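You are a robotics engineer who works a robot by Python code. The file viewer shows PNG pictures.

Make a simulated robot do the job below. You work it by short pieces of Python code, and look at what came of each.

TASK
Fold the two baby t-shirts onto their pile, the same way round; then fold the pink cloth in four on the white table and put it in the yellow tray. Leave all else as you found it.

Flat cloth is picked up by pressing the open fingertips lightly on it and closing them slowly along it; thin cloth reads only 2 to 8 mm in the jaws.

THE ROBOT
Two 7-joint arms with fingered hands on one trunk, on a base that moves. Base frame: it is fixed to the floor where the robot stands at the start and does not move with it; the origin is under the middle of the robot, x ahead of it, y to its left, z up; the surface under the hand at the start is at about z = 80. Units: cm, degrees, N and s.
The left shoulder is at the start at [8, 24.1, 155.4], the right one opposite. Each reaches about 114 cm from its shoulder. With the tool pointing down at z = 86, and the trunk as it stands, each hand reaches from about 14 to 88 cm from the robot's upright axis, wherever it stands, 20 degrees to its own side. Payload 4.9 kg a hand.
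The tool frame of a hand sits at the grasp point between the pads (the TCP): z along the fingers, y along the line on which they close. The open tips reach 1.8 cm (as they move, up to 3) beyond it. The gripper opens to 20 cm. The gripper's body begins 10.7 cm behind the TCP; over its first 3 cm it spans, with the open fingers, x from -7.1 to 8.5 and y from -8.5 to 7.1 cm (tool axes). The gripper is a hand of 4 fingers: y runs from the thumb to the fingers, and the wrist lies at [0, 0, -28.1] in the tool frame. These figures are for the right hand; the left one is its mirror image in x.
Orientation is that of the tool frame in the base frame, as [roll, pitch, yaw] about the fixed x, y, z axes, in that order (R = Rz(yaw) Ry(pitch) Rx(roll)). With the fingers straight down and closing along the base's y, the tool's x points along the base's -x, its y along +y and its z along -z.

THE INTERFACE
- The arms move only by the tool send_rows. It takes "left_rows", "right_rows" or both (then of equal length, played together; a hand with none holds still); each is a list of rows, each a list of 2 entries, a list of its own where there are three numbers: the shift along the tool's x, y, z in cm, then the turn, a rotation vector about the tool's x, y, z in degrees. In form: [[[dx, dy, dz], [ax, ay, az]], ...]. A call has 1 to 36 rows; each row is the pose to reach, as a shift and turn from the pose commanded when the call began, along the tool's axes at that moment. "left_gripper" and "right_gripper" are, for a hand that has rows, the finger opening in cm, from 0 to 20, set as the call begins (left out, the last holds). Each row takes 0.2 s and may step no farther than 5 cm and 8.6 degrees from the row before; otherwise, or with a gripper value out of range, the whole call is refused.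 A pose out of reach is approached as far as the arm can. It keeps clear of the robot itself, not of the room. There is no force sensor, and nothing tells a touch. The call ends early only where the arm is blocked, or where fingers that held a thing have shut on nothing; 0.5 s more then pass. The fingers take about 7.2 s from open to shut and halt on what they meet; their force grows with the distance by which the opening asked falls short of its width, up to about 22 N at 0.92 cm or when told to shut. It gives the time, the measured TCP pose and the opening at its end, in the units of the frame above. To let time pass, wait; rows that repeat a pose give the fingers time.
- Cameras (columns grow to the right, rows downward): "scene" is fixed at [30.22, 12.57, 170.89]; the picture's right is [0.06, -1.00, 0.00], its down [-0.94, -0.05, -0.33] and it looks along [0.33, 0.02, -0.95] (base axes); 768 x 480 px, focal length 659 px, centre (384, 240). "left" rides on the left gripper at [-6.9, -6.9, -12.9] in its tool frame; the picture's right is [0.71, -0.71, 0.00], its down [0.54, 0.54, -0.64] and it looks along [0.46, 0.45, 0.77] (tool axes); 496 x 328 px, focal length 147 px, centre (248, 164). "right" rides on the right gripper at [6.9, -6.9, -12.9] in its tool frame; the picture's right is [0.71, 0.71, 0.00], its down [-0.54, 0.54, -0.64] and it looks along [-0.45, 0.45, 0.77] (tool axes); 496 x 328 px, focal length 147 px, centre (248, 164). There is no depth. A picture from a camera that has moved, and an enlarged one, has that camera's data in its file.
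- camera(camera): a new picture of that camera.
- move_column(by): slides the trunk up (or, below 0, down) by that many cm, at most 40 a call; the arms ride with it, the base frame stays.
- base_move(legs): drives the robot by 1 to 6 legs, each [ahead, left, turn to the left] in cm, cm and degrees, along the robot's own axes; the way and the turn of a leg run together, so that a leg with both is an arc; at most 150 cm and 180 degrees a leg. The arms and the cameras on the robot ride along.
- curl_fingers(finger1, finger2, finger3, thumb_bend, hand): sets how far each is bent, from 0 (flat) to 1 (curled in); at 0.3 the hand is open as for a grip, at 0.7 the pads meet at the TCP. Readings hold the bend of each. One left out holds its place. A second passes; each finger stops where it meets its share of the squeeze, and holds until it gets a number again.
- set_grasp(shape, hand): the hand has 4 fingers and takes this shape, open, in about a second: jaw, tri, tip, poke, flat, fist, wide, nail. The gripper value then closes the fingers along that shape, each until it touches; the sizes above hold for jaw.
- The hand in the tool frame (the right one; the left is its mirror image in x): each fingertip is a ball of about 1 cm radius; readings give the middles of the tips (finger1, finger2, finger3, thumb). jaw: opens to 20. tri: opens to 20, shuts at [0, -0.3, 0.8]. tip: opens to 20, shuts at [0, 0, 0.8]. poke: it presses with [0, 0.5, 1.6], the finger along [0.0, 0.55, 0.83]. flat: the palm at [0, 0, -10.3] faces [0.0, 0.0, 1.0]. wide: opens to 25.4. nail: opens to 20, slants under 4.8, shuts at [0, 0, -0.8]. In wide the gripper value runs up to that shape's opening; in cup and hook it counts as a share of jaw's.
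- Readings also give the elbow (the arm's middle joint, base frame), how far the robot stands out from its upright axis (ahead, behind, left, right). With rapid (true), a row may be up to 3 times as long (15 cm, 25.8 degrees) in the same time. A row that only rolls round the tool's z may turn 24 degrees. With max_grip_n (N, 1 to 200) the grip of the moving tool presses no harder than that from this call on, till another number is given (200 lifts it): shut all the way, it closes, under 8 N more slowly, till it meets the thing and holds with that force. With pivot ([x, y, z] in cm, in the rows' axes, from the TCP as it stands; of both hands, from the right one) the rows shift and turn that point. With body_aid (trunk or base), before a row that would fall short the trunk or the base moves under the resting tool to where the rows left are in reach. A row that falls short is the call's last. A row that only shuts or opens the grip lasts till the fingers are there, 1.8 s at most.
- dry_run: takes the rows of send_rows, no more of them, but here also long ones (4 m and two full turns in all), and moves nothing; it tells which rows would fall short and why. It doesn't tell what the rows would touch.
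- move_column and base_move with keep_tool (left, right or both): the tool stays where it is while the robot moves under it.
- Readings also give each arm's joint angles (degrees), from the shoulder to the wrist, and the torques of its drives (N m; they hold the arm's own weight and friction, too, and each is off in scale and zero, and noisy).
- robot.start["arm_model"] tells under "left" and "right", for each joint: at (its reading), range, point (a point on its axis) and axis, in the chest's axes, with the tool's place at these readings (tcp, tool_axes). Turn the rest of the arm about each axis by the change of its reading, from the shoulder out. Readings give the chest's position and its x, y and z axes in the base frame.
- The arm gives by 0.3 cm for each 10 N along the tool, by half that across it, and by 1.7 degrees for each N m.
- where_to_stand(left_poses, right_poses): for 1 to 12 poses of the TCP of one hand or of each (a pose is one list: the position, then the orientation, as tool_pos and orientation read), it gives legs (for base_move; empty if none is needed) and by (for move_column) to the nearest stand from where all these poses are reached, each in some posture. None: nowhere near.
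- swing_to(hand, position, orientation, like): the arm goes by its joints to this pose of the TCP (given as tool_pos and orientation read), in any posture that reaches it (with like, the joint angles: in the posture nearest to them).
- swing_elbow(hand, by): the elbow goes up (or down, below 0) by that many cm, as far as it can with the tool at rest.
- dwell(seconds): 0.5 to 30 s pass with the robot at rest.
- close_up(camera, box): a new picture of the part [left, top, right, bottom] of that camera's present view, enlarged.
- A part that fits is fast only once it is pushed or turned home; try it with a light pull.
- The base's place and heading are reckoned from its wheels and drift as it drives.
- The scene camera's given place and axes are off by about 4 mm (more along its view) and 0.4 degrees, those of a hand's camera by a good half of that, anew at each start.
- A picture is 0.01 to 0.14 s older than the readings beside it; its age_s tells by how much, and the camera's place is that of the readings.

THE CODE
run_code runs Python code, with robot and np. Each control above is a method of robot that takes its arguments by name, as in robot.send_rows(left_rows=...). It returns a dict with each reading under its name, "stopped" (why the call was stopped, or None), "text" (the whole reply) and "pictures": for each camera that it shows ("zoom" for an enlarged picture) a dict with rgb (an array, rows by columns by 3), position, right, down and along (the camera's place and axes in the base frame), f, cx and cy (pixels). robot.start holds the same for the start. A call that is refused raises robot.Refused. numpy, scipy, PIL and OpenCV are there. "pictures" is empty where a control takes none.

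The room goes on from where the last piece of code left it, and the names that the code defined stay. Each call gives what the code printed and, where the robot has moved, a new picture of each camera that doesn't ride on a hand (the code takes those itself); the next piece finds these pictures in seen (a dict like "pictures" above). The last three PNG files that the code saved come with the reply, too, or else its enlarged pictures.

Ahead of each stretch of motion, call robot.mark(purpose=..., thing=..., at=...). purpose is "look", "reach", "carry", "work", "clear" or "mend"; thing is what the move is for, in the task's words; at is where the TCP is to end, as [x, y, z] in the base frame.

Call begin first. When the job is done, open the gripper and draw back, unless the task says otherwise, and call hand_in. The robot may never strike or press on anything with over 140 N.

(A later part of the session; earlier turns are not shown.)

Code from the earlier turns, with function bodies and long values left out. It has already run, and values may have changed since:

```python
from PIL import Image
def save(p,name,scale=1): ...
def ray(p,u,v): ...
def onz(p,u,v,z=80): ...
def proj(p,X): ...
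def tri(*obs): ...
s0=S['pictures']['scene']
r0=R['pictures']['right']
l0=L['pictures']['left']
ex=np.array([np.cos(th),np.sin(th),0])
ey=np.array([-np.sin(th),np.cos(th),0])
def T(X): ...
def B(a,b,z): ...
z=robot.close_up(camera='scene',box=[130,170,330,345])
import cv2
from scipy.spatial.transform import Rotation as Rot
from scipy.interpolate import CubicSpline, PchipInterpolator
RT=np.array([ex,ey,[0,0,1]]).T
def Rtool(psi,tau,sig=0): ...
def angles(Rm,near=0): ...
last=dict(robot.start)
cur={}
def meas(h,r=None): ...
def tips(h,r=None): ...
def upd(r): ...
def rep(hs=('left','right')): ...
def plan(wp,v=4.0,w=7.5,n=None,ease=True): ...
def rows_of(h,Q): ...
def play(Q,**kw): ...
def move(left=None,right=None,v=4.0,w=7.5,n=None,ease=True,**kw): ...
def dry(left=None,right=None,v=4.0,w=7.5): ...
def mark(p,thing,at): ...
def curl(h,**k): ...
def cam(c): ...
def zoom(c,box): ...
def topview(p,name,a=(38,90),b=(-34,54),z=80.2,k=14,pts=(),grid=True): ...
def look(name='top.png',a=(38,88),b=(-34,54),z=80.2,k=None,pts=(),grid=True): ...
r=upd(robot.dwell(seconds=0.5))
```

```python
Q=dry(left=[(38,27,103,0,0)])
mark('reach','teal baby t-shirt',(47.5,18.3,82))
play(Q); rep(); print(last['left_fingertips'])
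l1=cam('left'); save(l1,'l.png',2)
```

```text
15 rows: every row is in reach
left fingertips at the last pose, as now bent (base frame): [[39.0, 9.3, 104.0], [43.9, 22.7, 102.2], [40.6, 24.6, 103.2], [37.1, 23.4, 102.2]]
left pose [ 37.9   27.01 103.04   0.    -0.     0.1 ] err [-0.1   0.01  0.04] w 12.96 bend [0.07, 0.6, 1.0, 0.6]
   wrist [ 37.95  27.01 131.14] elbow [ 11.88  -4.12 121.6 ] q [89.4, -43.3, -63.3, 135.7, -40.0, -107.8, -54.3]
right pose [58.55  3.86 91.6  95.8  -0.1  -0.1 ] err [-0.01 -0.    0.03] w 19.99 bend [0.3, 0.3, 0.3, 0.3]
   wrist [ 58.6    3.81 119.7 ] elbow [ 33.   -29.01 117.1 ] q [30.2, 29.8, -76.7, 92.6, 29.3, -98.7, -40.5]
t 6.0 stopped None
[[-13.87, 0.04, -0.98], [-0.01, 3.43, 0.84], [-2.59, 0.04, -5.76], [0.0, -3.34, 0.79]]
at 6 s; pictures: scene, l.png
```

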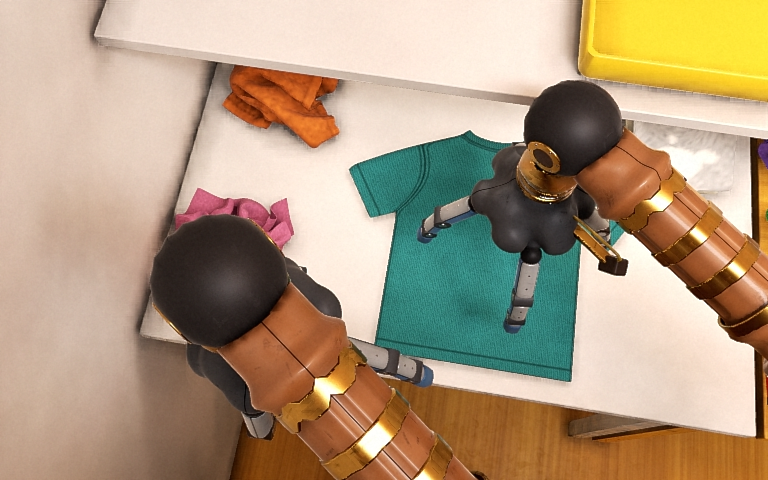

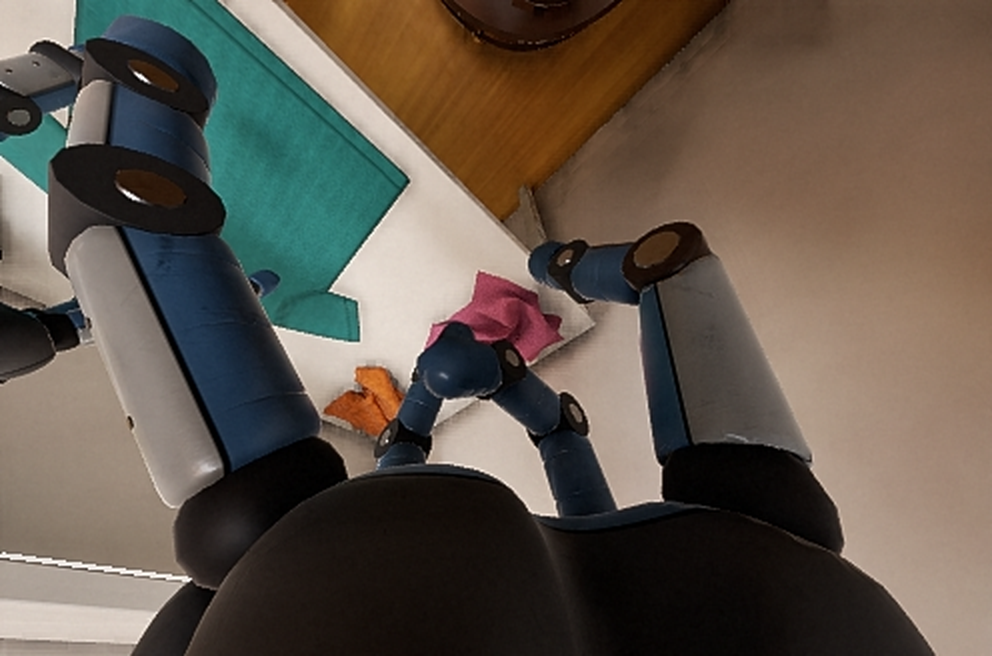

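```python
z=zoom('left',[0,255,110,328]); save(z,'z1.png',2)
print(T(l1['position']))
X,e=tri((s0,375,348),(l1,204.6,90.3)); print(T(X),e)
X,e=tri((s0,370,217),(l1,179.3,151.5),(r0,285,186)); print(T(X),e)
X,e=tri((s0,349,169),(l1,180,170.5),(r0,271,205)); print(T(X),e)
X,e=tri((s0,141,335),(l1,297.5,162),(l0,146,111)); print(T(X),e)
for zz in (108,109,110,111,112,113,114):
    print(zz,'scene top',T(onz(s0,400,79,zz))[0].round(1),T(onz(s0,96,38,zz))[0].round(1),'bot',T(onz(s0,217,63,zz))[0].round(1),[T(onz(l1,u,v,zz))[:2] for u,v in[(0,276),(93,289),(0,287),(0,300)]])
```

```text
[ 31.05  20.07 116.04]
[44.06 19.27 79.69] [array([0. , 0.1]), array([0., 0.])]
[62.77 23.29 80.42] [array([-1.3,  0.3]), array([-0.4, -0.8]), array([-0.4,  0.7])]
[69.71 27.49 80.5 ] [array([-0.2,  1.4]), array([0.1, 0.3]), array([-0.6,  0.2])]
[40.79 51.66 79.9 ] [array([ 0.5, -0.9]), array([-0.8, -0.4]), array([0.2, 1.6])]
108 scene top 69.0 68.9 bot 67.9 [array([89.61, 10.9 ]), array([90.34, 26.22]), array([102.97,  10.42]), array([128.03,   9.51])]
109 scene top 68.4 68.3 bot 67.2 [array([82.33, 12.04]), array([82.97, 25.45]), array([94.02, 11.62]), array([115.96,  10.82])]
110 scene top 67.8 67.6 bot 66.6 [array([75.05, 13.18]), array([75.59, 24.69]), array([85.08, 12.82]), array([103.9 ,  12.14])]
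111 scene top 67.1 67.0 bot 66.0 [array([67.76, 14.32]), array([68.22, 23.93]), array([76.13, 14.02]), array([91.84, 13.45])]
112 scene top 66.5 66.3 bot 65.4 [array([60.48, 15.46]), array([60.84, 23.16]), array([67.19, 15.22]), array([79.78, 14.76])]
113 scene top 65.8 65.7 bot 64.8 [array([53.19, 16.6 ]), array([53.47, 22.4 ]), array([58.24, 16.42]), array([67.72, 16.08])]
114 scene top 65.2 65.1 bot 64.1 [array([45.91, 17.74]), array([46.09, 21.63]), array([49.3 , 17.62]), array([55.66, 17.39])]
at 6 s; pictures: z1.png
```

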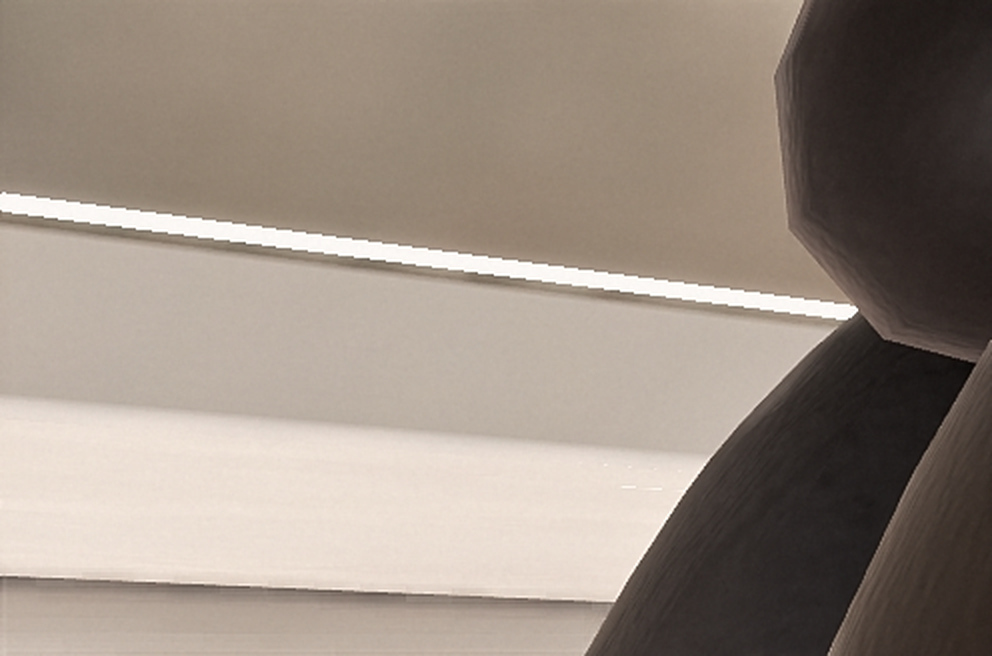

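```python
AM=robot.start['arm_model']
def fk(h,q,r=None):
    r=r or last; m=AM[h]; Rm=np.eye(3); t=np.zeros(3); pts=[]; ax=[]
    for i in range(7):
        p=np.array(m['point'][i]); a=np.array(m['axis'][i]); a=a/np.linalg.norm(a)
        pts.append(Rm@p+t); ax.append(Rm@a)
        Ri=Rot.from_rotvec(a*np.radians(q[i]-m['at'][i])).as_matrix(); t=Rm@(p-Ri@p)+t; Rm=Rm@Ri
    C=RT.T@np.array(r['chest axes']).T; c=T(r['chest position'])
    return C@(Rm@np.array(m['tcp'])+t)+c, C@Rm@np.array(m['tool_axes']).T, np.array(pts)@C.T+c, np.array(ax)@C.T
def ik(h,q,pose,it=8):
    q=np.array(q,float); Rg=Rtool(*pose[3:]); rg=np.array(AM[h]['range'])
    for _ in range(it):
        p,Rm,pts,ax=fk(h,q); e=np.r_[pose[:3]-p,30*Rot.from_matrix(Rg@Rm.T).as_rotvec()]
        if np.linalg.norm(e)<0.02: break
        J=np.vstack([np.cross(ax,p-pts).T,30*ax.T])
        W=np.diag(np.clip(np.minimum(q-rg[:,0],rg[:,1]-q)/20,0.05,1))
        q=np.clip(q+np.degrees(W@J.T@np.linalg.solve(J@W@J.T+0.5*np.eye(6),e)),rg[:,0],rg[:,1])
    return q,np.linalg.norm(e)
def spheres(h,pose,q=None):
    Rm=Rtool(*pose[3:]); s=1 if h=='right' else -1
    L=[((0,0,-28.1),4.4),((0,0,-21),3.5),((s*6.9,-6.9,-12.9),2.2)]+[((x,y,-12.8),3.6) for x,y in((4,0),(-4,0),(0,4),(0,-4))]
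    for tp,bs in zip(last[h+'_fingertips'],((s*6,0),(0,6),(-s*6,0),(0,-6))):
        tp=np.array(tp); bs=np.r_[bs,-9.5]; L+=[(tp,1.0),((tp+bs)/2+np.r_[bs[:2]/6*0.8,0],1.3)]
    S=[np.r_[pose[:3]+Rm@np.array(c),r] for c,r in L]
    if q is not None:
        _,_,pts,_=fk(h,q); w=pose[:3]-28.1*Rm[:,2]; el=pts[3]
        S+=[np.r_[w+(el-w)*f,4.4+1.2*f] for f in np.linspace(.15,1,6)]+[np.r_[el+(pts[1]-el)*f,5.5] for f in(.25,.5,.75)]
    return np.array(S)
def boxd(S,lo,hi): return (np.linalg.norm(np.maximum(np.maximum(np.array(lo)-S[:,:3],S[:,:3]-np.array(hi)),0),axis=1)-S[:,3])
def check(Q):
    n=len(next(iter(Q.values()))); q={h:last[h+'_joint angles'] for h in cur}; out={}
    def m(k,v,i):
        if k not in out or v<out[k][0]: out[k]=(round(float(v),1),i)
    for i in range(n):
        S={}
        for h in cur:
            p=Q[h][i] if h in Q else cur[h]
            q[h],e=ik(h,q[h],p); S[h]=spheres(h,p,q[h])
            if h in Q:
                m(h+' shelf',boxd(S[h],(65.5,-60,111),(100,60,113.2)).min(),i); m(h+' wall',min((52.5-S[h][:,1]-S[h][:,3]).min(),(97-S[h][:,0]-S[h][:,3]).min()),i)
                m(h+' table(body)',np.delete(boxd(S[h],(40.4,-32.5,70),(97,52,80.1)),[9,13]).min(),i); m(h+' ik',-e,i)
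        D=np.linalg.norm(S['left'][:,None,:3]-S['right'][None,:,:3],axis=2)-S['left'][:,None,3]-S['right'][None,:,3]; m('arms',D.min(),i)
    print(n,'rows',out); print('   end q',{h:q[h].round(0) for h in Q},'elbow',{h:fk(h,q[h])[2][3].round(0) for h in Q})
def at(a,b,z,psi,tau,sig=0):
    "pose whose fingertip balls' undersides are at height z over (a,b)"
    return np.r_[np.array([a,b,z+1.0])-0.8*Rtool(psi,tau,sig)[:,2],psi,tau,sig]
mark('reach','teal baby t-shirt',at(70,23,80.2,-45,-40))
curl('right',finger1=0,finger3=1,finger2=0.6,thumb_bend=0.6)
wp=dict(left=[(44,24,94,0,12),(47,20,87,0,30),at(48,18.2,82,0,40)],right=[(57,5,91,25,0),(61,14,88,-25,-20),at(70,23,82,-45,-40)])
Q=dry(**wp); check(Q)
```

```text
23 rows: every row is in reach
left fingertips at the last pose, as now bent (base frame): [[48.5, 3.9, 93.4], [53.0, 13.0, 83.0], [49.7, 15.5, 89.7], [46.1, 13.6, 83.0]]
right fingertips at the last pose, as now bent (base frame): [[79.3, 21.9, 93.5], [74.4, 13.0, 82.9], [69.9, 14.2, 80.7], [69.7, 18.6, 83.1]]
23 rows {'left shelf': (13.8, 19), 'left wall': (11.3, 22), 'left table(body)': (5.5, 22), 'left ik': (-0.0, 22), 'right shelf': (3.6, 0), 'right wall': (19.2, 22), 'right table(body)': (-0.5, 22), 'right ik': (-0.0, 22), 'arms': (3.0, 12)}
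   end q {'left': array([ 107.,  -20.,  -75.,   90.,   13., -108.,  -33.]), 'right': array([  0.,  20., -44.,  68.,  13., -43.,  92.])} elbow {'left': array([ 15.,  13., 113.]), 'right': array([ 28., -19., 114.])}
at 8 s; pictures: scene
```

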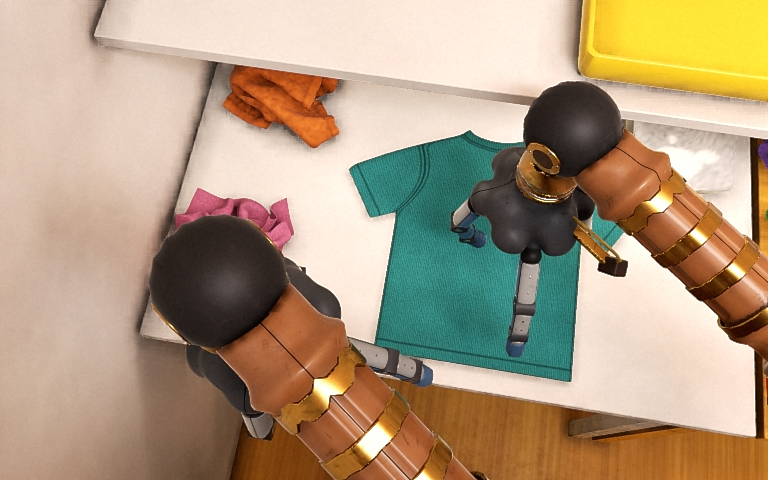

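```python
play(Q); rep(); print(tips('left')); print(tips('right'))
save(cam('left'),'l.png',2); save(cam('right'),'r.png',2)
```

```text
left pose [47.93 18.77 83.62  0.04 39.9   0.08] err [-0.07  0.06  0.01] w 12.97 bend [0.07, 0.6, 1.0, 0.6]
   wrist [ 47.95  36.79 105.18] elbow [ 14.46  13.03 113.  ] q [105.7, -20.1, -73.2, 90.5, 13.2, -108.5, -33.5]
right pose [ 69.5   22.69  83.64 -44.86 -40.1   -0.08] err [-0.13  0.05  0.03] w 13.06 bend [0.01, 0.6, 1.0, 0.6]
   wrist [ 56.71   9.88 105.13] elbow [ 27.64 -18.8  114.2 ] q [0.9, 19.3, -44.5, 69.1, 12.3, -43.1, 91.6]
t 13.8 stopped None
[[47.99  8.76 93.27]
 [51.36 18.23 82.98]
 [47.98 20.48 89.7 ]
 [44.59 18.26 83.02]]
[[76.58 29.85 93.53]
 [72.38 20.54 83.08]
 [68.23 21.45 89.63]
 [67.42 25.52 82.99]]
at 14 s; pictures: scene, l.png, r.png
```

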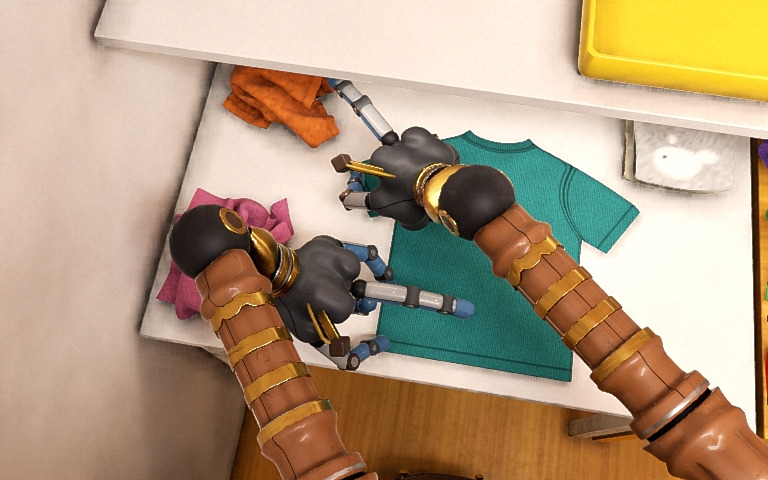

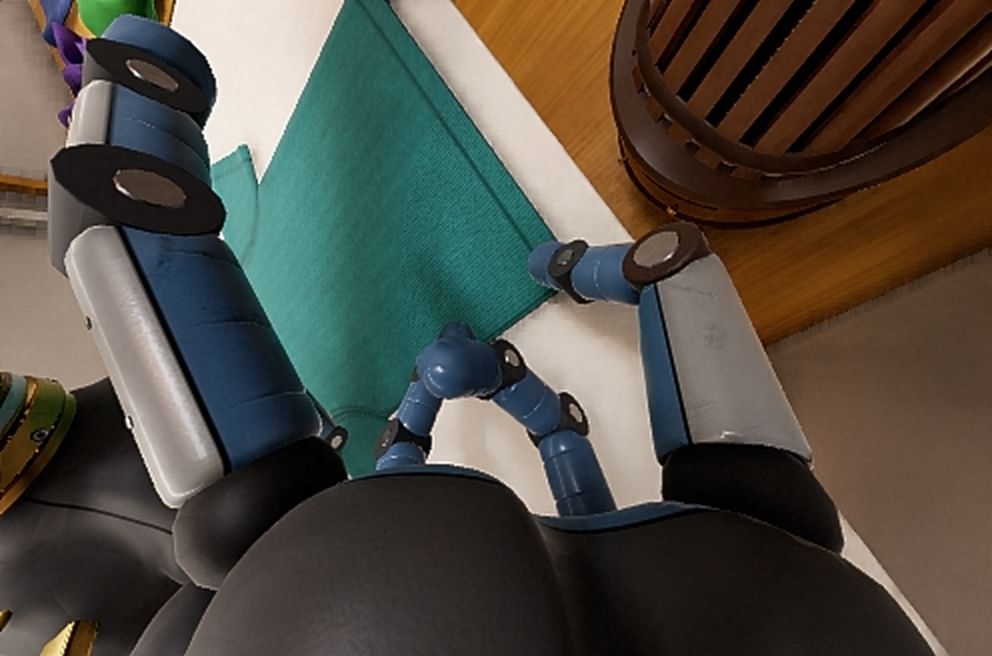

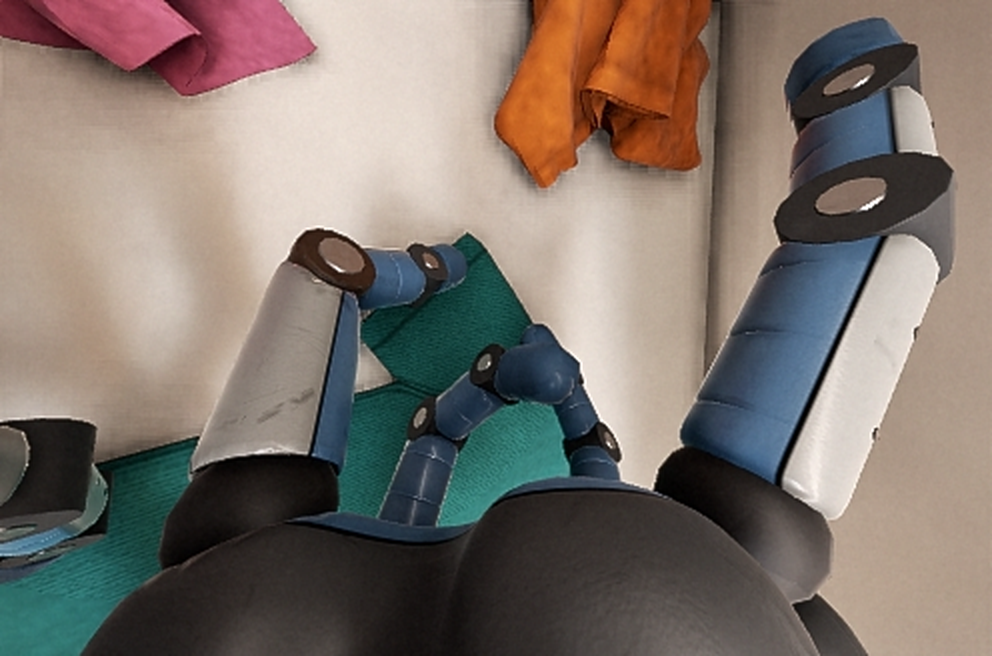

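```python
l2=cam('left'); r2=cam('right'); s2=cam('scene')
look('z1.png',a=(58,88),b=(-34,14),z=80.2)
for nm,obs in dict(tip=[(s0,349,169),(r2,234,116.5),(l1,180,170.5)],pit=[(s0,396,212),(r2,197,190.5)],pinkc=[(s0,285,313),(l1,239,136)],pitR=[(s2,581,240),(l2,129.5,92.5),(r0,167,79)]).items():
    X,e=tri(*obs); print(nm,T(X),e)
print([T(onz(l2,u,v,80.2)) for u,v in[(278,147),(240,171),(260,109),(200,30)]])
print([T(onz(r2,u,v,80.2)) for u,v in[(234,116.5),(197,190.5),(265,161),(50,230)]])
save(zoom('scene',[612,105,756,200]),'z2.png',1.3)
```

```text
tip [70.05 27.47 80.13] [array([0.4, 0.5]), array([ 0.3, -0.8]), array([-0.1, -0. ])]
pit [63.96 19.46 81.  ] [array([-0.3,  0.3]), array([0.4, 0.2])]
pinkc [46.8  32.47 80.35] [array([ 0., -0.]), array([0., 0.])]
pitR [64.1  -7.77 80.39] [array([0.2, 0.6]), array([-0.2,  0.5]), array([ 0. , -0.2])]
[array([45.51, 19.42, 80.2 ]), array([51.94, 18.95, 80.2 ]), array([44.62, 14.23, 80.2 ]), array([45.04, -0.43, 80.2 ])]
[array([69.96, 27.37, 80.2 ]), array([63.98, 19.22, 80.2 ]), array([73.91, 20.89, 80.2 ]), array([51.89, 19.21, 80.2 ])]
at 14 s; pictures: z1.png, z2.png
```

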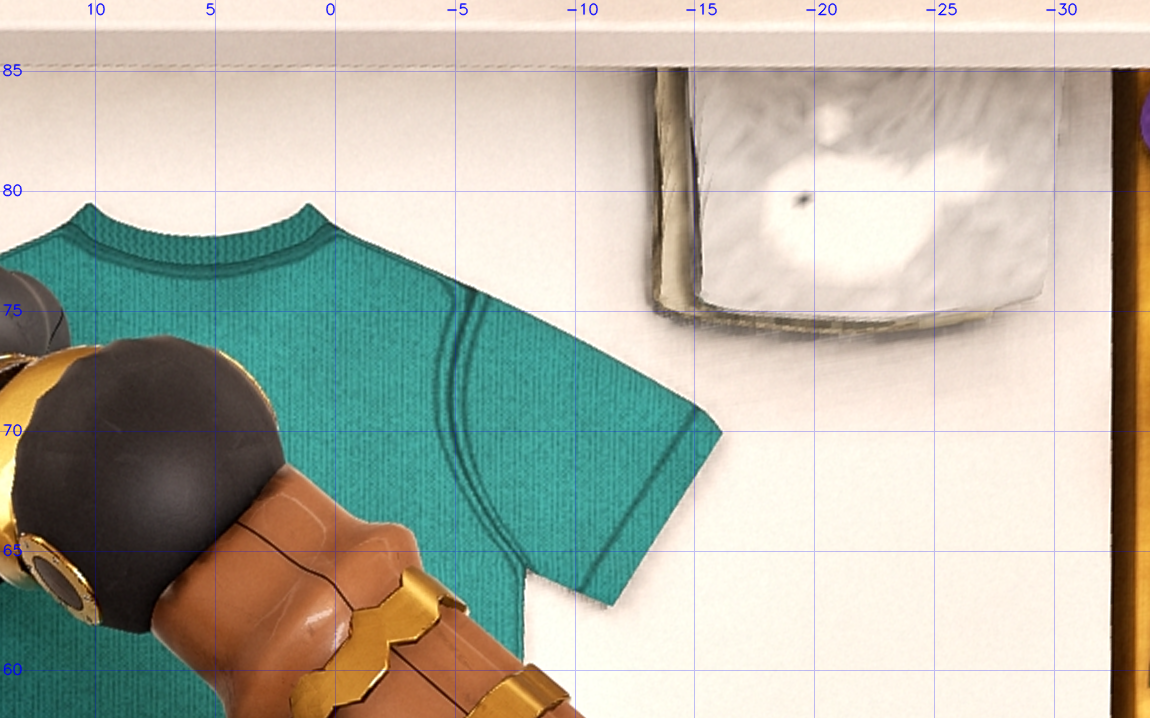

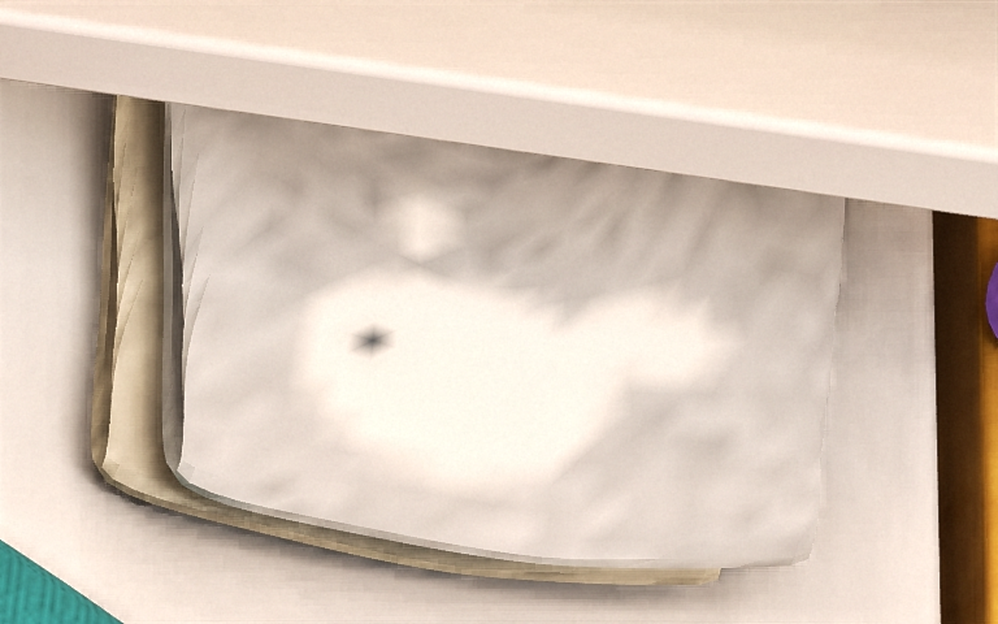

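```python
def tq(): print('  tq',last['left_joint torques'],last['right_joint torques'])
def tipz(hs=('left','right')):
    for h in hs: t=tips(h); print('  ',h,'tip bottoms',(t[[1,3],2]-1).round(2),'dz',(meas(h)-cur[h])[2].round(2),'dang',(meas(h)-cur[h])[3:].round(1),'gap',(np.linalg.norm(t[1]-t[3])-2).round(2),last[h+'_bend'])
tq()
move(left=[at(48,18.1,80.3,0,40)],right=[at(70,22.9,80.3,-45,-40)],v=0.6); tipz(); tq()
```

```text
tq [-0.22, -7.6, -4.66, 11.91, 1.06, -0.77, 0.22] [1.36, 22.17, 3.47, 13.08, -0.02, 1.69, 0.07]
   left tip bottoms [80.28 80.33] dz 0.02 dang [-0.  -0.1  0.2] gap 4.77 [0.07, 0.6, 1.0, 0.6]
   right tip bottoms [80.42 80.33] dz 0.07 dang [ 0.1 -0.1 -0.1] gap 5.03 [0.01, 0.6, 1.0, 0.6]
  tq [0.14, -4.81, -3.22, 11.84, 1.19, -0.6, 0.15] [1.23, 22.56, 2.55, 12.46, 0.1, 1.66, -0.05]
at 15 s; pictures: scene
```

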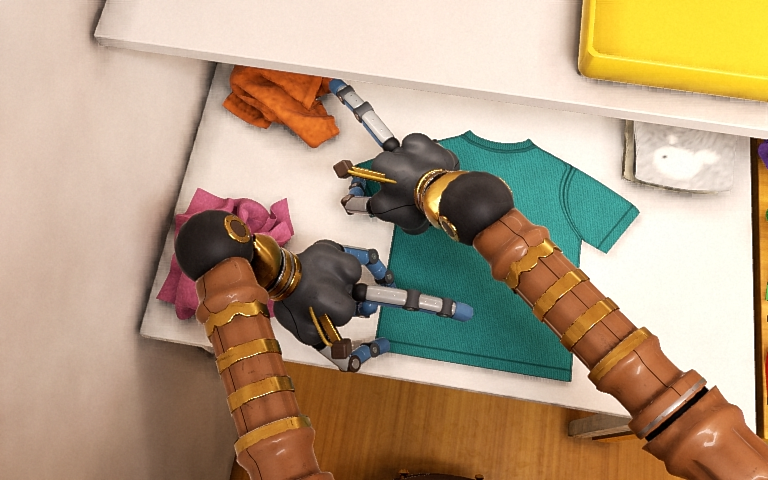

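```python
move(left=[at(48,18.1,79.9,0,40)],right=[at(70,22.9,79.9,-45,-40)],n=2); tipz(); tq()
print(last['left_fingertips'],last['right_fingertips'])
```

```text
left tip bottoms [80.15 80.21] dz 0.29 dang [0.  0.  0.3] gap 4.9 [0.07, 0.6, 1.0, 0.6]
   right tip bottoms [80.29 80.2 ] dz 0.33 dang [ 0.1 -0.3  0.1] gap 4.81 [0.01, 0.6, 1.0, 0.6]
  tq [-0.2, -2.67, -2.28, 9.06, 0.18, 0.0, 0.1] [2.12, 19.59, 2.23, 8.9, -0.14, 0.43, -0.07]
[[-13.87, 0.04, -0.98], [-0.05, 3.52, 0.86], [-2.59, 0.04, -5.76], [0.03, -3.38, 0.77]] [[14.07, -0.02, -1.08], [0.07, 3.34, 0.78], [2.5, -0.02, -5.72], [-0.01, -3.47, 0.84]]
at 16 s; pictures: scene
```

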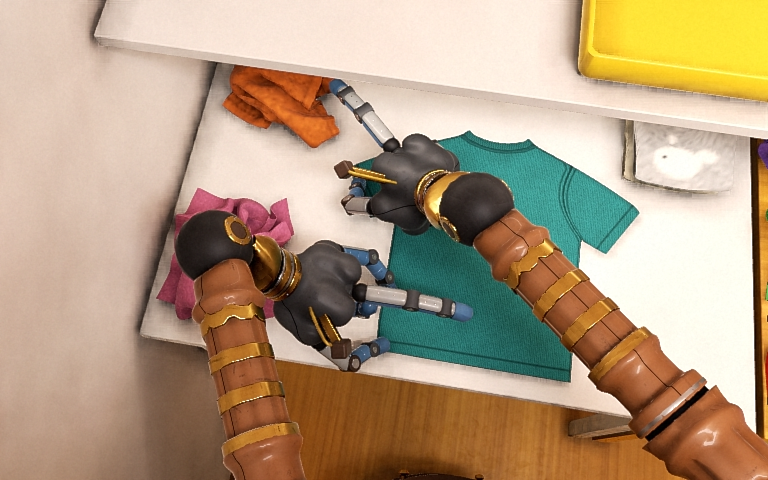

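```python
curl('right',finger2=0.71,thumb_bend=0.71); tipz(); tq(); print(last['right_fingertips'],last['right_width'],last['time'])
def pinchview(h,name):
    box=[190,90,340,210] if h=='left' else [156,90,306,210]
    save(zoom(h,box),name,1.5)
pinchview('right','r.png')
```

```text
left tip bottoms [80.25 80.31] dz 0.25 dang [0.1 0.1 0.6] gap 4.57 [0.07, 0.61, 1.0, 0.6]
   right tip bottoms [80.31 80.29] dz 0.45 dang [ 0.2 -0.4  0.3] gap 1.88 [0.01, 0.67, 1.0, 0.68]
  tq [0.53, -1.63, -1.62, 10.2, -0.1, -0.2, 0.1] [3.15, 18.74, 2.52, 7.0, -0.32, 0.0, -0.04]
[[14.07, -0.02, -1.08], [0.04, 1.52, 0.88], [2.5, -0.02, -5.72], [0.01, -2.36, 0.9]] 12.85 17.8
at 18 s; pictures: scene, r.png
```

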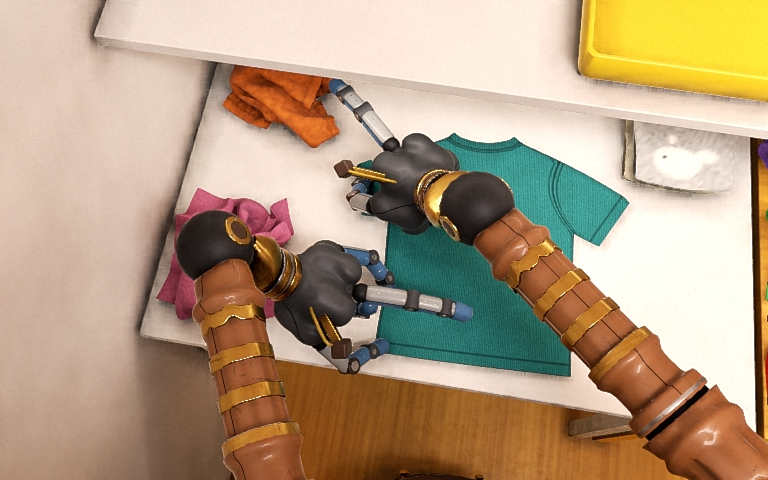

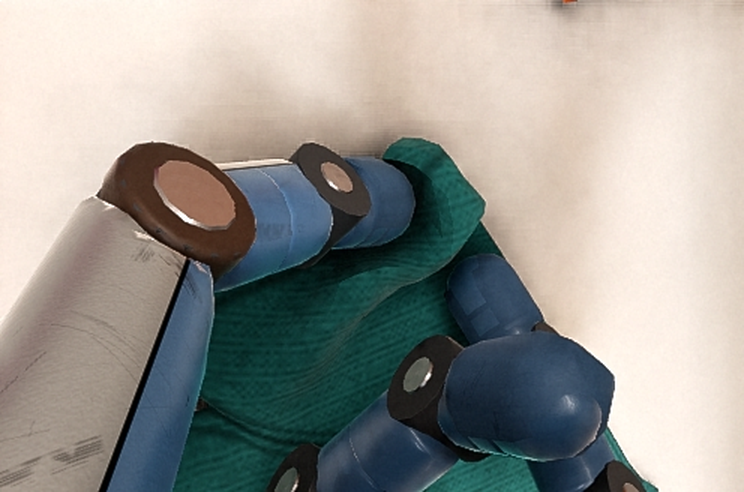

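```python
move(left=[at(48,18.1,80.1,0,40)],right=[at(70,22.9,80.25,-45,-40)],n=1); tipz()
curl('right',finger2=0.72,thumb_bend=0.72); tipz(['right']); print(last['right_fingertips'],last['time'])
pinchview('right','r.png')
curl('left',finger2=0.72,thumb_bend=0.72); tipz(); print(last['left_fingertips'],last['time'])
pinchview('left','l.png')
```

```text
left tip bottoms [80.27 80.15] dz 0.16 dang [-0.   0.   0.6] gap 4.25 [0.07, 0.6, 1.0, 0.63]
   right tip bottoms [80.59 80.35] dz 0.18 dang [ 0.2 -0.1  0.1] gap 0.91 [0.01, 0.71, 1.0, 0.69]
   right tip bottoms [80.33 80.42] dz 0.11 dang [ 0.1 -0.1 -0.1] gap 0.24 [0.01, 0.7, 1.0, 0.7]
[[14.07, -0.02, -1.08], [0.03, 1.15, 0.87], [2.5, -0.02, -5.72], [0.02, -1.09, 0.74]] 20.2
   left tip bottoms [80.31 80.5 ] dz 0.15 dang [ 0.1  0.  -0.1] gap 0.27 [0.07, 0.66, 1.0, 0.73]
   right tip bottoms [80.32 80.41] dz 0.1 dang [ 0.1 -0.1 -0.1] gap 0.24 [0.01, 0.7, 1.0, 0.7]
[[-13.87, 0.04, -0.98], [-0.33, 1.82, 1.0], [-2.59, 0.04, -5.76], [-0.04, -0.38, 0.5]] 22.0
at 22 s; pictures: scene, r.png, l.png
```

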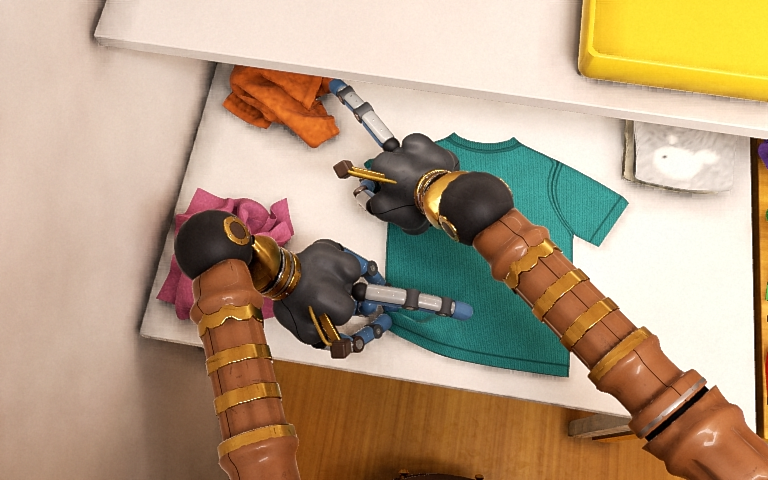

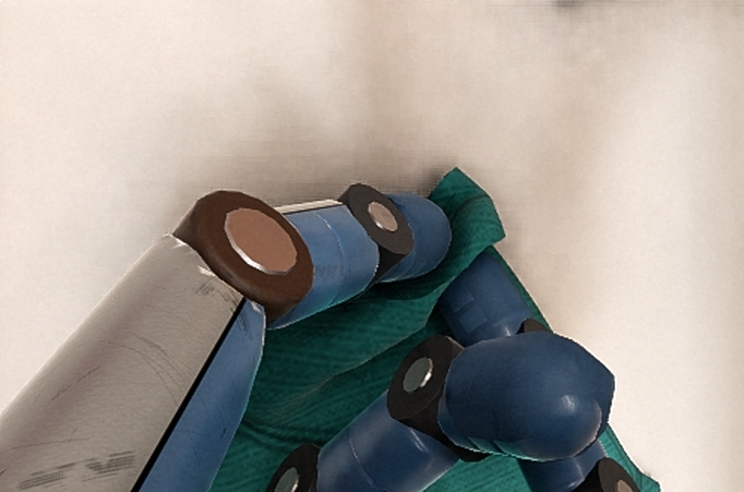

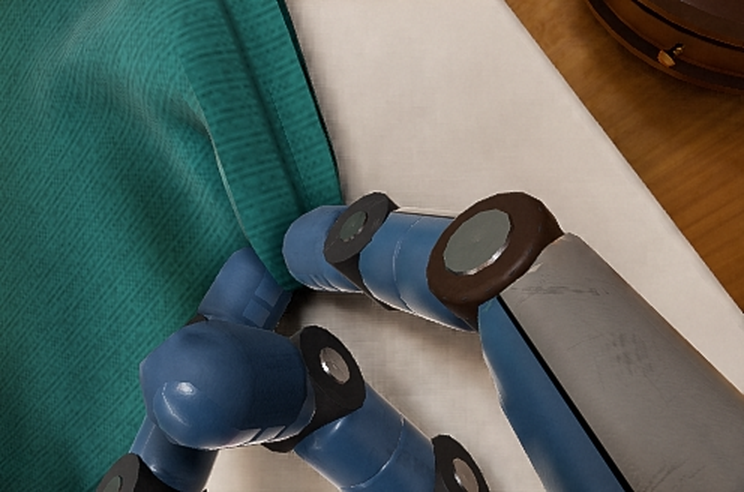

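```python
look('top.png',a=(38,86),b=(-22,34))
print(tips('left')[[1,3]],tips('right')[[1,3]])
```

```text
[[49.89 17.89 81.31]
 [47.69 18.43 81.5 ]] [[70.75 22.17 81.32]
 [69.1  23.69 81.41]]
at 22 s; pictures: top.png
```

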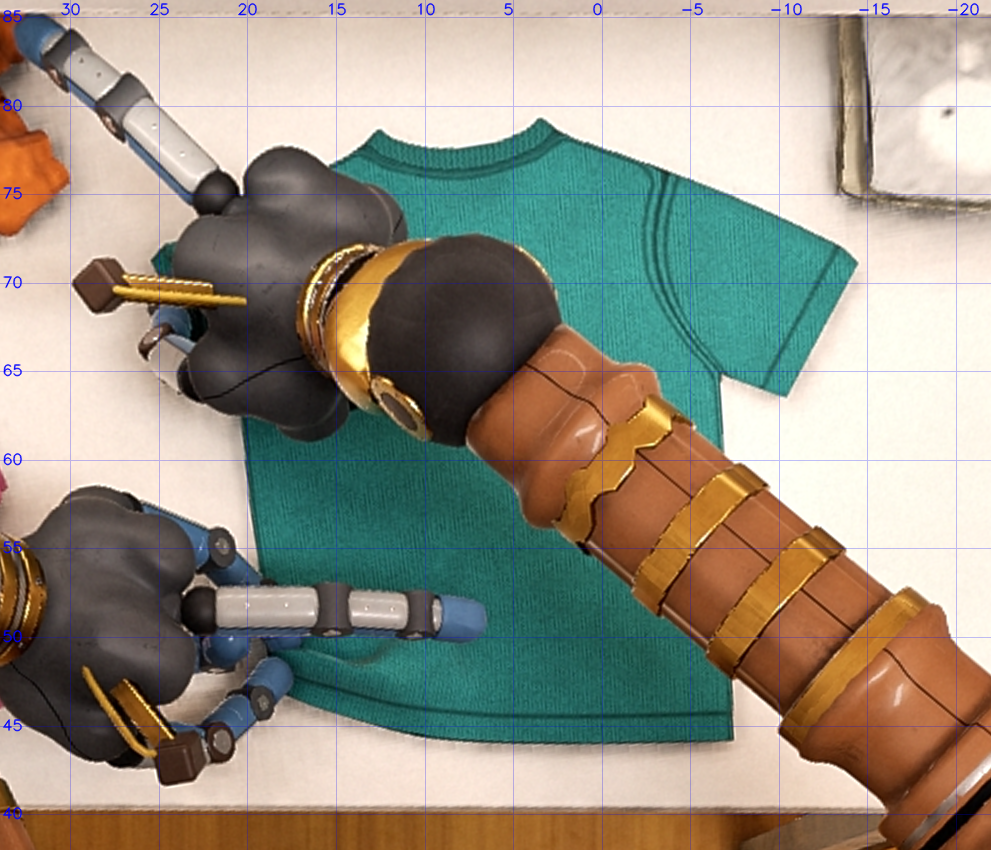

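```python
def arc(p0,p1,h,fr,z0=80.2,z1=80.7):
    "p=(a,b,psi,tau[,sig]); fr: fractions of the half turn"
    p0=np.array(p0,float);p1=np.array(p1,float); out=[]
    for f in fr:
        s=(1-np.cos(np.pi*f))/2; p=p0+(p1-p0)*s; o=p0+(p1-p0)*f
        out.append(at(p[0],p[1],z0+(z1-z0)*f+h*np.sin(np.pi*f),*o[2:]))
    return out
FL=((48,18.1,0,40),(47.7,8.0,0,-8),4.5); FR=((70,22.9,-45,-40),(71,5.5,-45,-40),7.3)
fr=np.linspace(0,1,11)[1:]
check(plan(dict(left=arc(*FL,fr),right=arc(*FR,fr)),v=1.8,w=5))
mark('work','teal baby t-shirt',arc(*FR,[1])[0])
move(left=arc(*FL,fr[:6]),right=arc(*FR,fr[:6]),v=1.8,w=5); tipz(); rep()
save(cam('left'),'l.png',2); save(cam('right'),'r.png',2)
```

```text
16 rows {'left shelf': (13.2, 5), 'left wall': (11.9, 0), 'left table(body)': (0.4, 15), 'left ik': (-0.0, 15), 'right shelf': (3.6, 10), 'right wall': (18.2, 14), 'right table(body)': (4.2, 15), 'right ik': (-0.0, 15), 'arms': (3.8, 3)}
   end q {'left': array([ 73., -21., -84.,  93., -29., -91.,   4.]), 'right': array([ 22.,   8., -40.,  79.,  24., -48.,  60.])} elbow {'left': array([  7.,   9., 114.]), 'right': array([ 20., -23., 112.])}
   left tip bottoms [84.47 85.3 ] dz 0.02 dang [ 0.2 -0.1  0.3] gap 0.16 [0.07, 0.67, 1.0, 0.72]
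   right tip bottoms [87.48 87.5 ] dz 0.07 dang [ 0.1 -0.1 -0.1] gap 0.2 [0.01, 0.69, 1.0, 0.7]
left pose [47.75 11.72 86.58  0.24 11.1   0.29] err [-0.05  0.07  0.02] w 12.52 bend [0.07, 0.67, 1.0, 0.72]
   wrist [ 47.87  17.13 114.15] elbow [  6.63   9.92 113.  ] q [73.3, -20.4, -71.0, 104.5, -8.4, -99.3, -10.0]
right pose [ 70.19  11.2   89.13 -44.86 -40.1   -0.08] err [-0.1   0.05  0.07] w 12.66 bend [0.01, 0.69, 1.0, 0.7]
   wrist [ 57.4   -1.61 110.62] elbow [ 21.16 -22.28 111.8 ] q [15.7, 9.5, -40.4, 87.1, 17.3, -55.5, 72.3]
t 25.7 stopped None
at 26 s; pictures: scene, l.png, r.png
```

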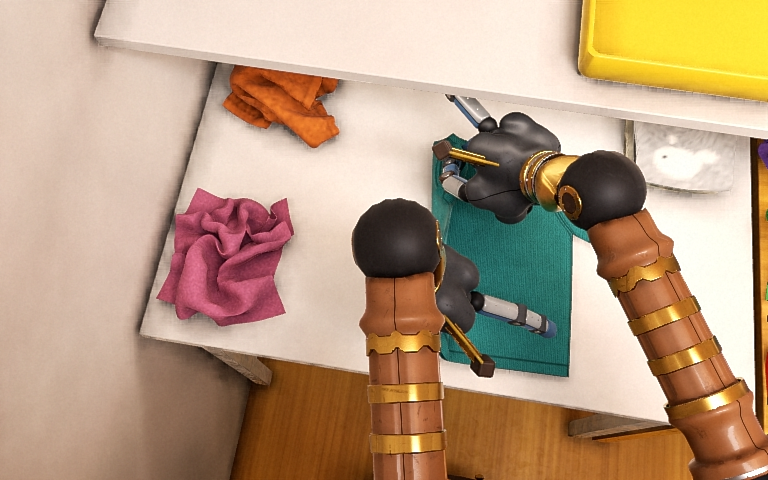

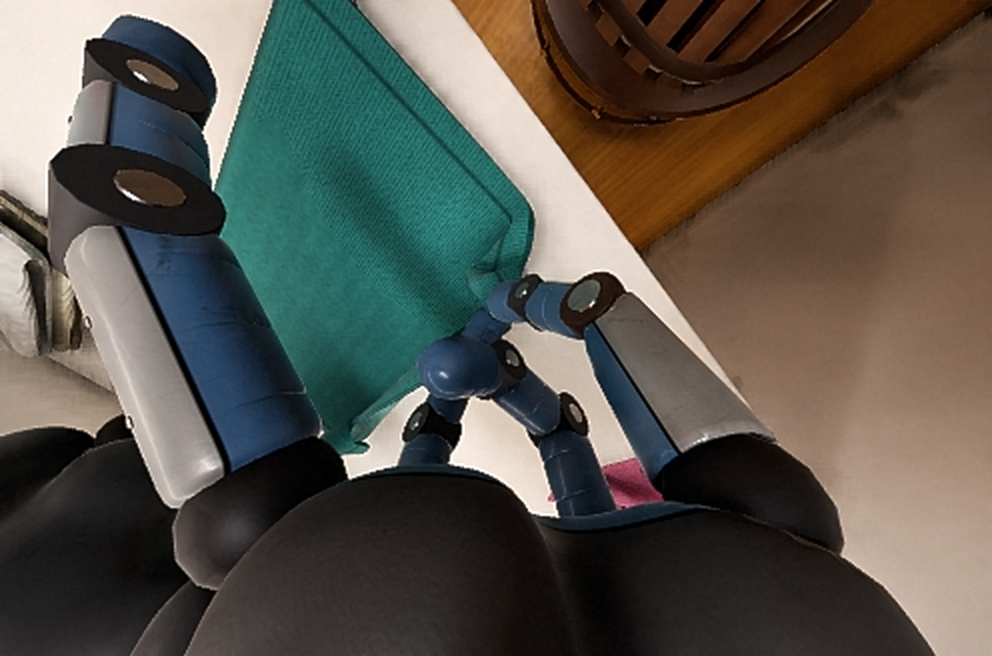

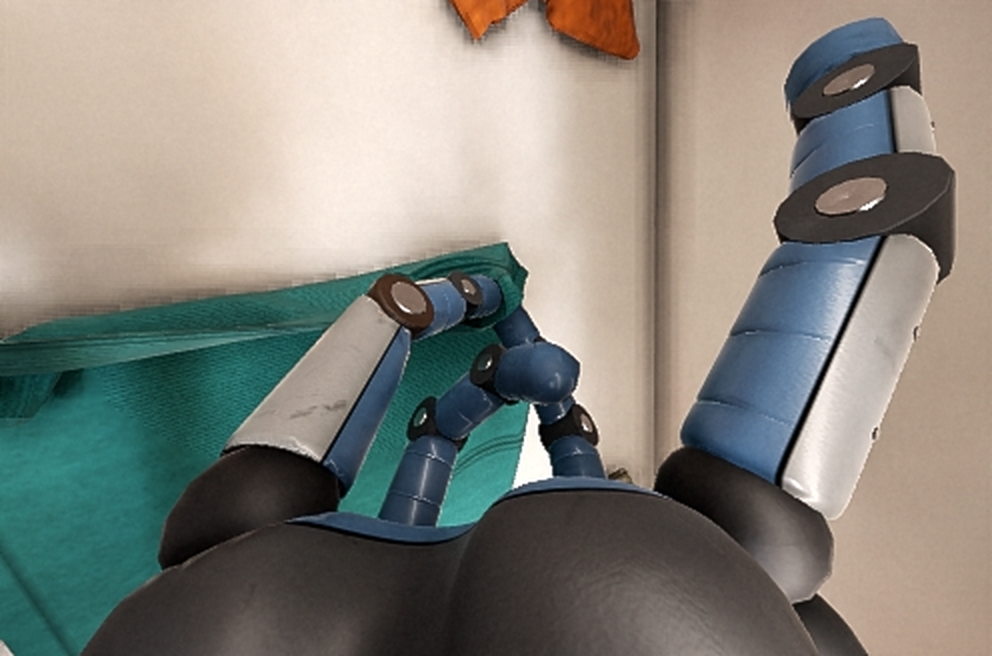

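```python
FL=((48,18.1,0,40),(47.5,7.7,0,-5),4.5); FR=((70,22.9,-45,-40),(71,4.8,-45,-40),7.3)
move(left=arc(*FL,fr[6:],z1=80.9),right=arc(*FR,fr[6:],z1=80.9),v=1.8,w=5); tipz()
save(cam('left'),'l.png',2); save(cam('right'),'r.png',2)
```

```text
left tip bottoms [80.89 81.55] dz 0.14 dang [0.  0.1 0.1] gap 0.16 [0.07, 0.67, 1.0, 0.72]
   right tip bottoms [80.93 80.95] dz 0.07 dang [ 0.1 -0.2 -0. ] gap 0.2 [0.01, 0.69, 1.0, 0.7]
at 29 s; pictures: scene, l.png, r.png
```

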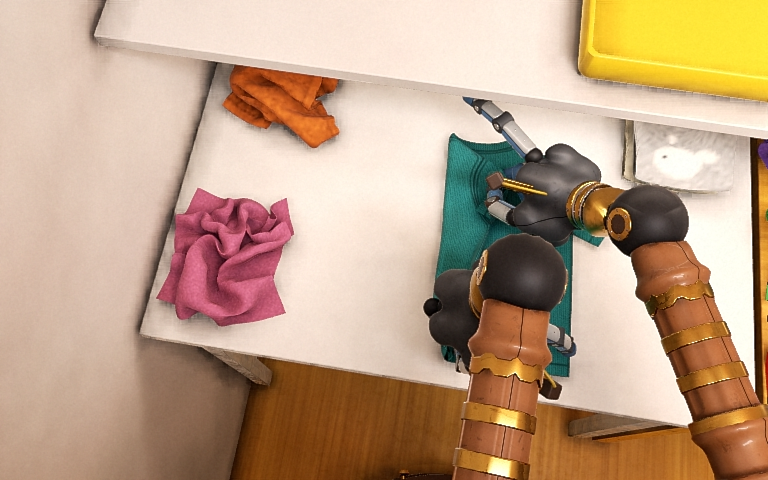

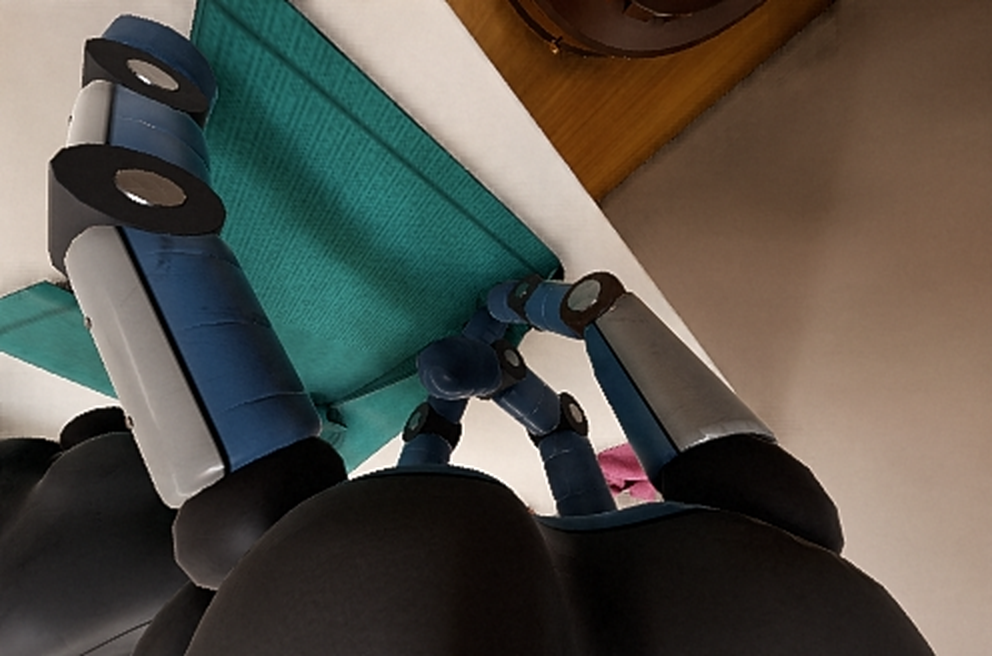

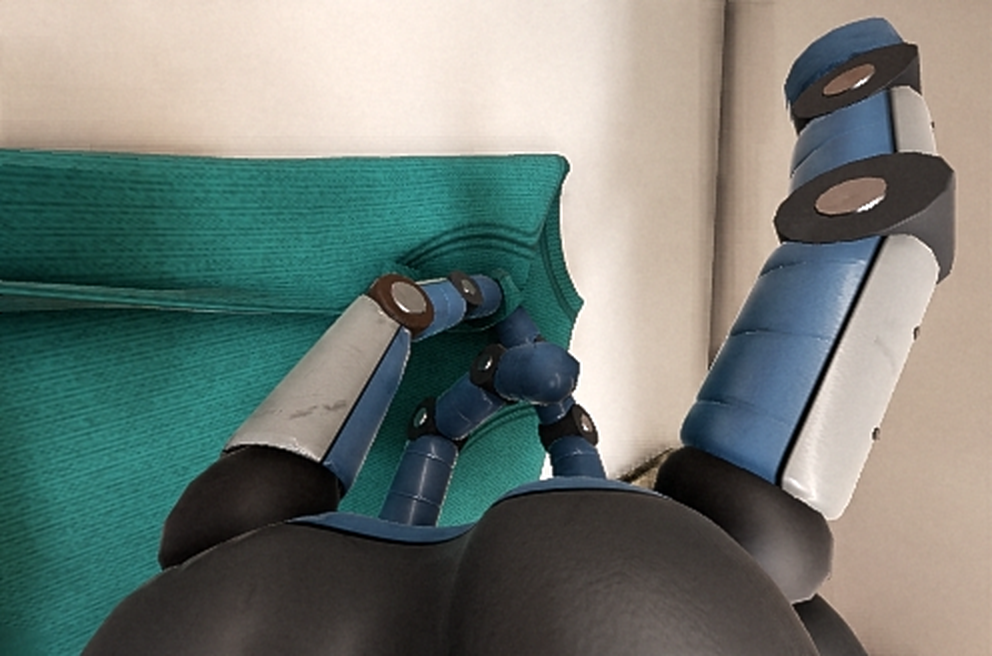

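```python
mark('clear','teal baby t-shirt',cur['left'])
curl('left',finger2=0.6,thumb_bend=0.6); curl('right',finger2=0.6,thumb_bend=0.6); tipz()
save(cam('left'),'l.png',2); save(cam('right'),'r.png',2)
```

```text
left tip bottoms [80.97 80.97] dz 0.09 dang [0.  0.2 0.1] gap 4.95 [0.07, 0.6, 1.0, 0.6]
   right tip bottoms [80.91 80.86] dz 0.1 dang [ 0.1 -0.1 -0. ] gap 4.58 [0.01, 0.61, 1.0, 0.61]
at 32 s; pictures: scene, l.png, r.png
```

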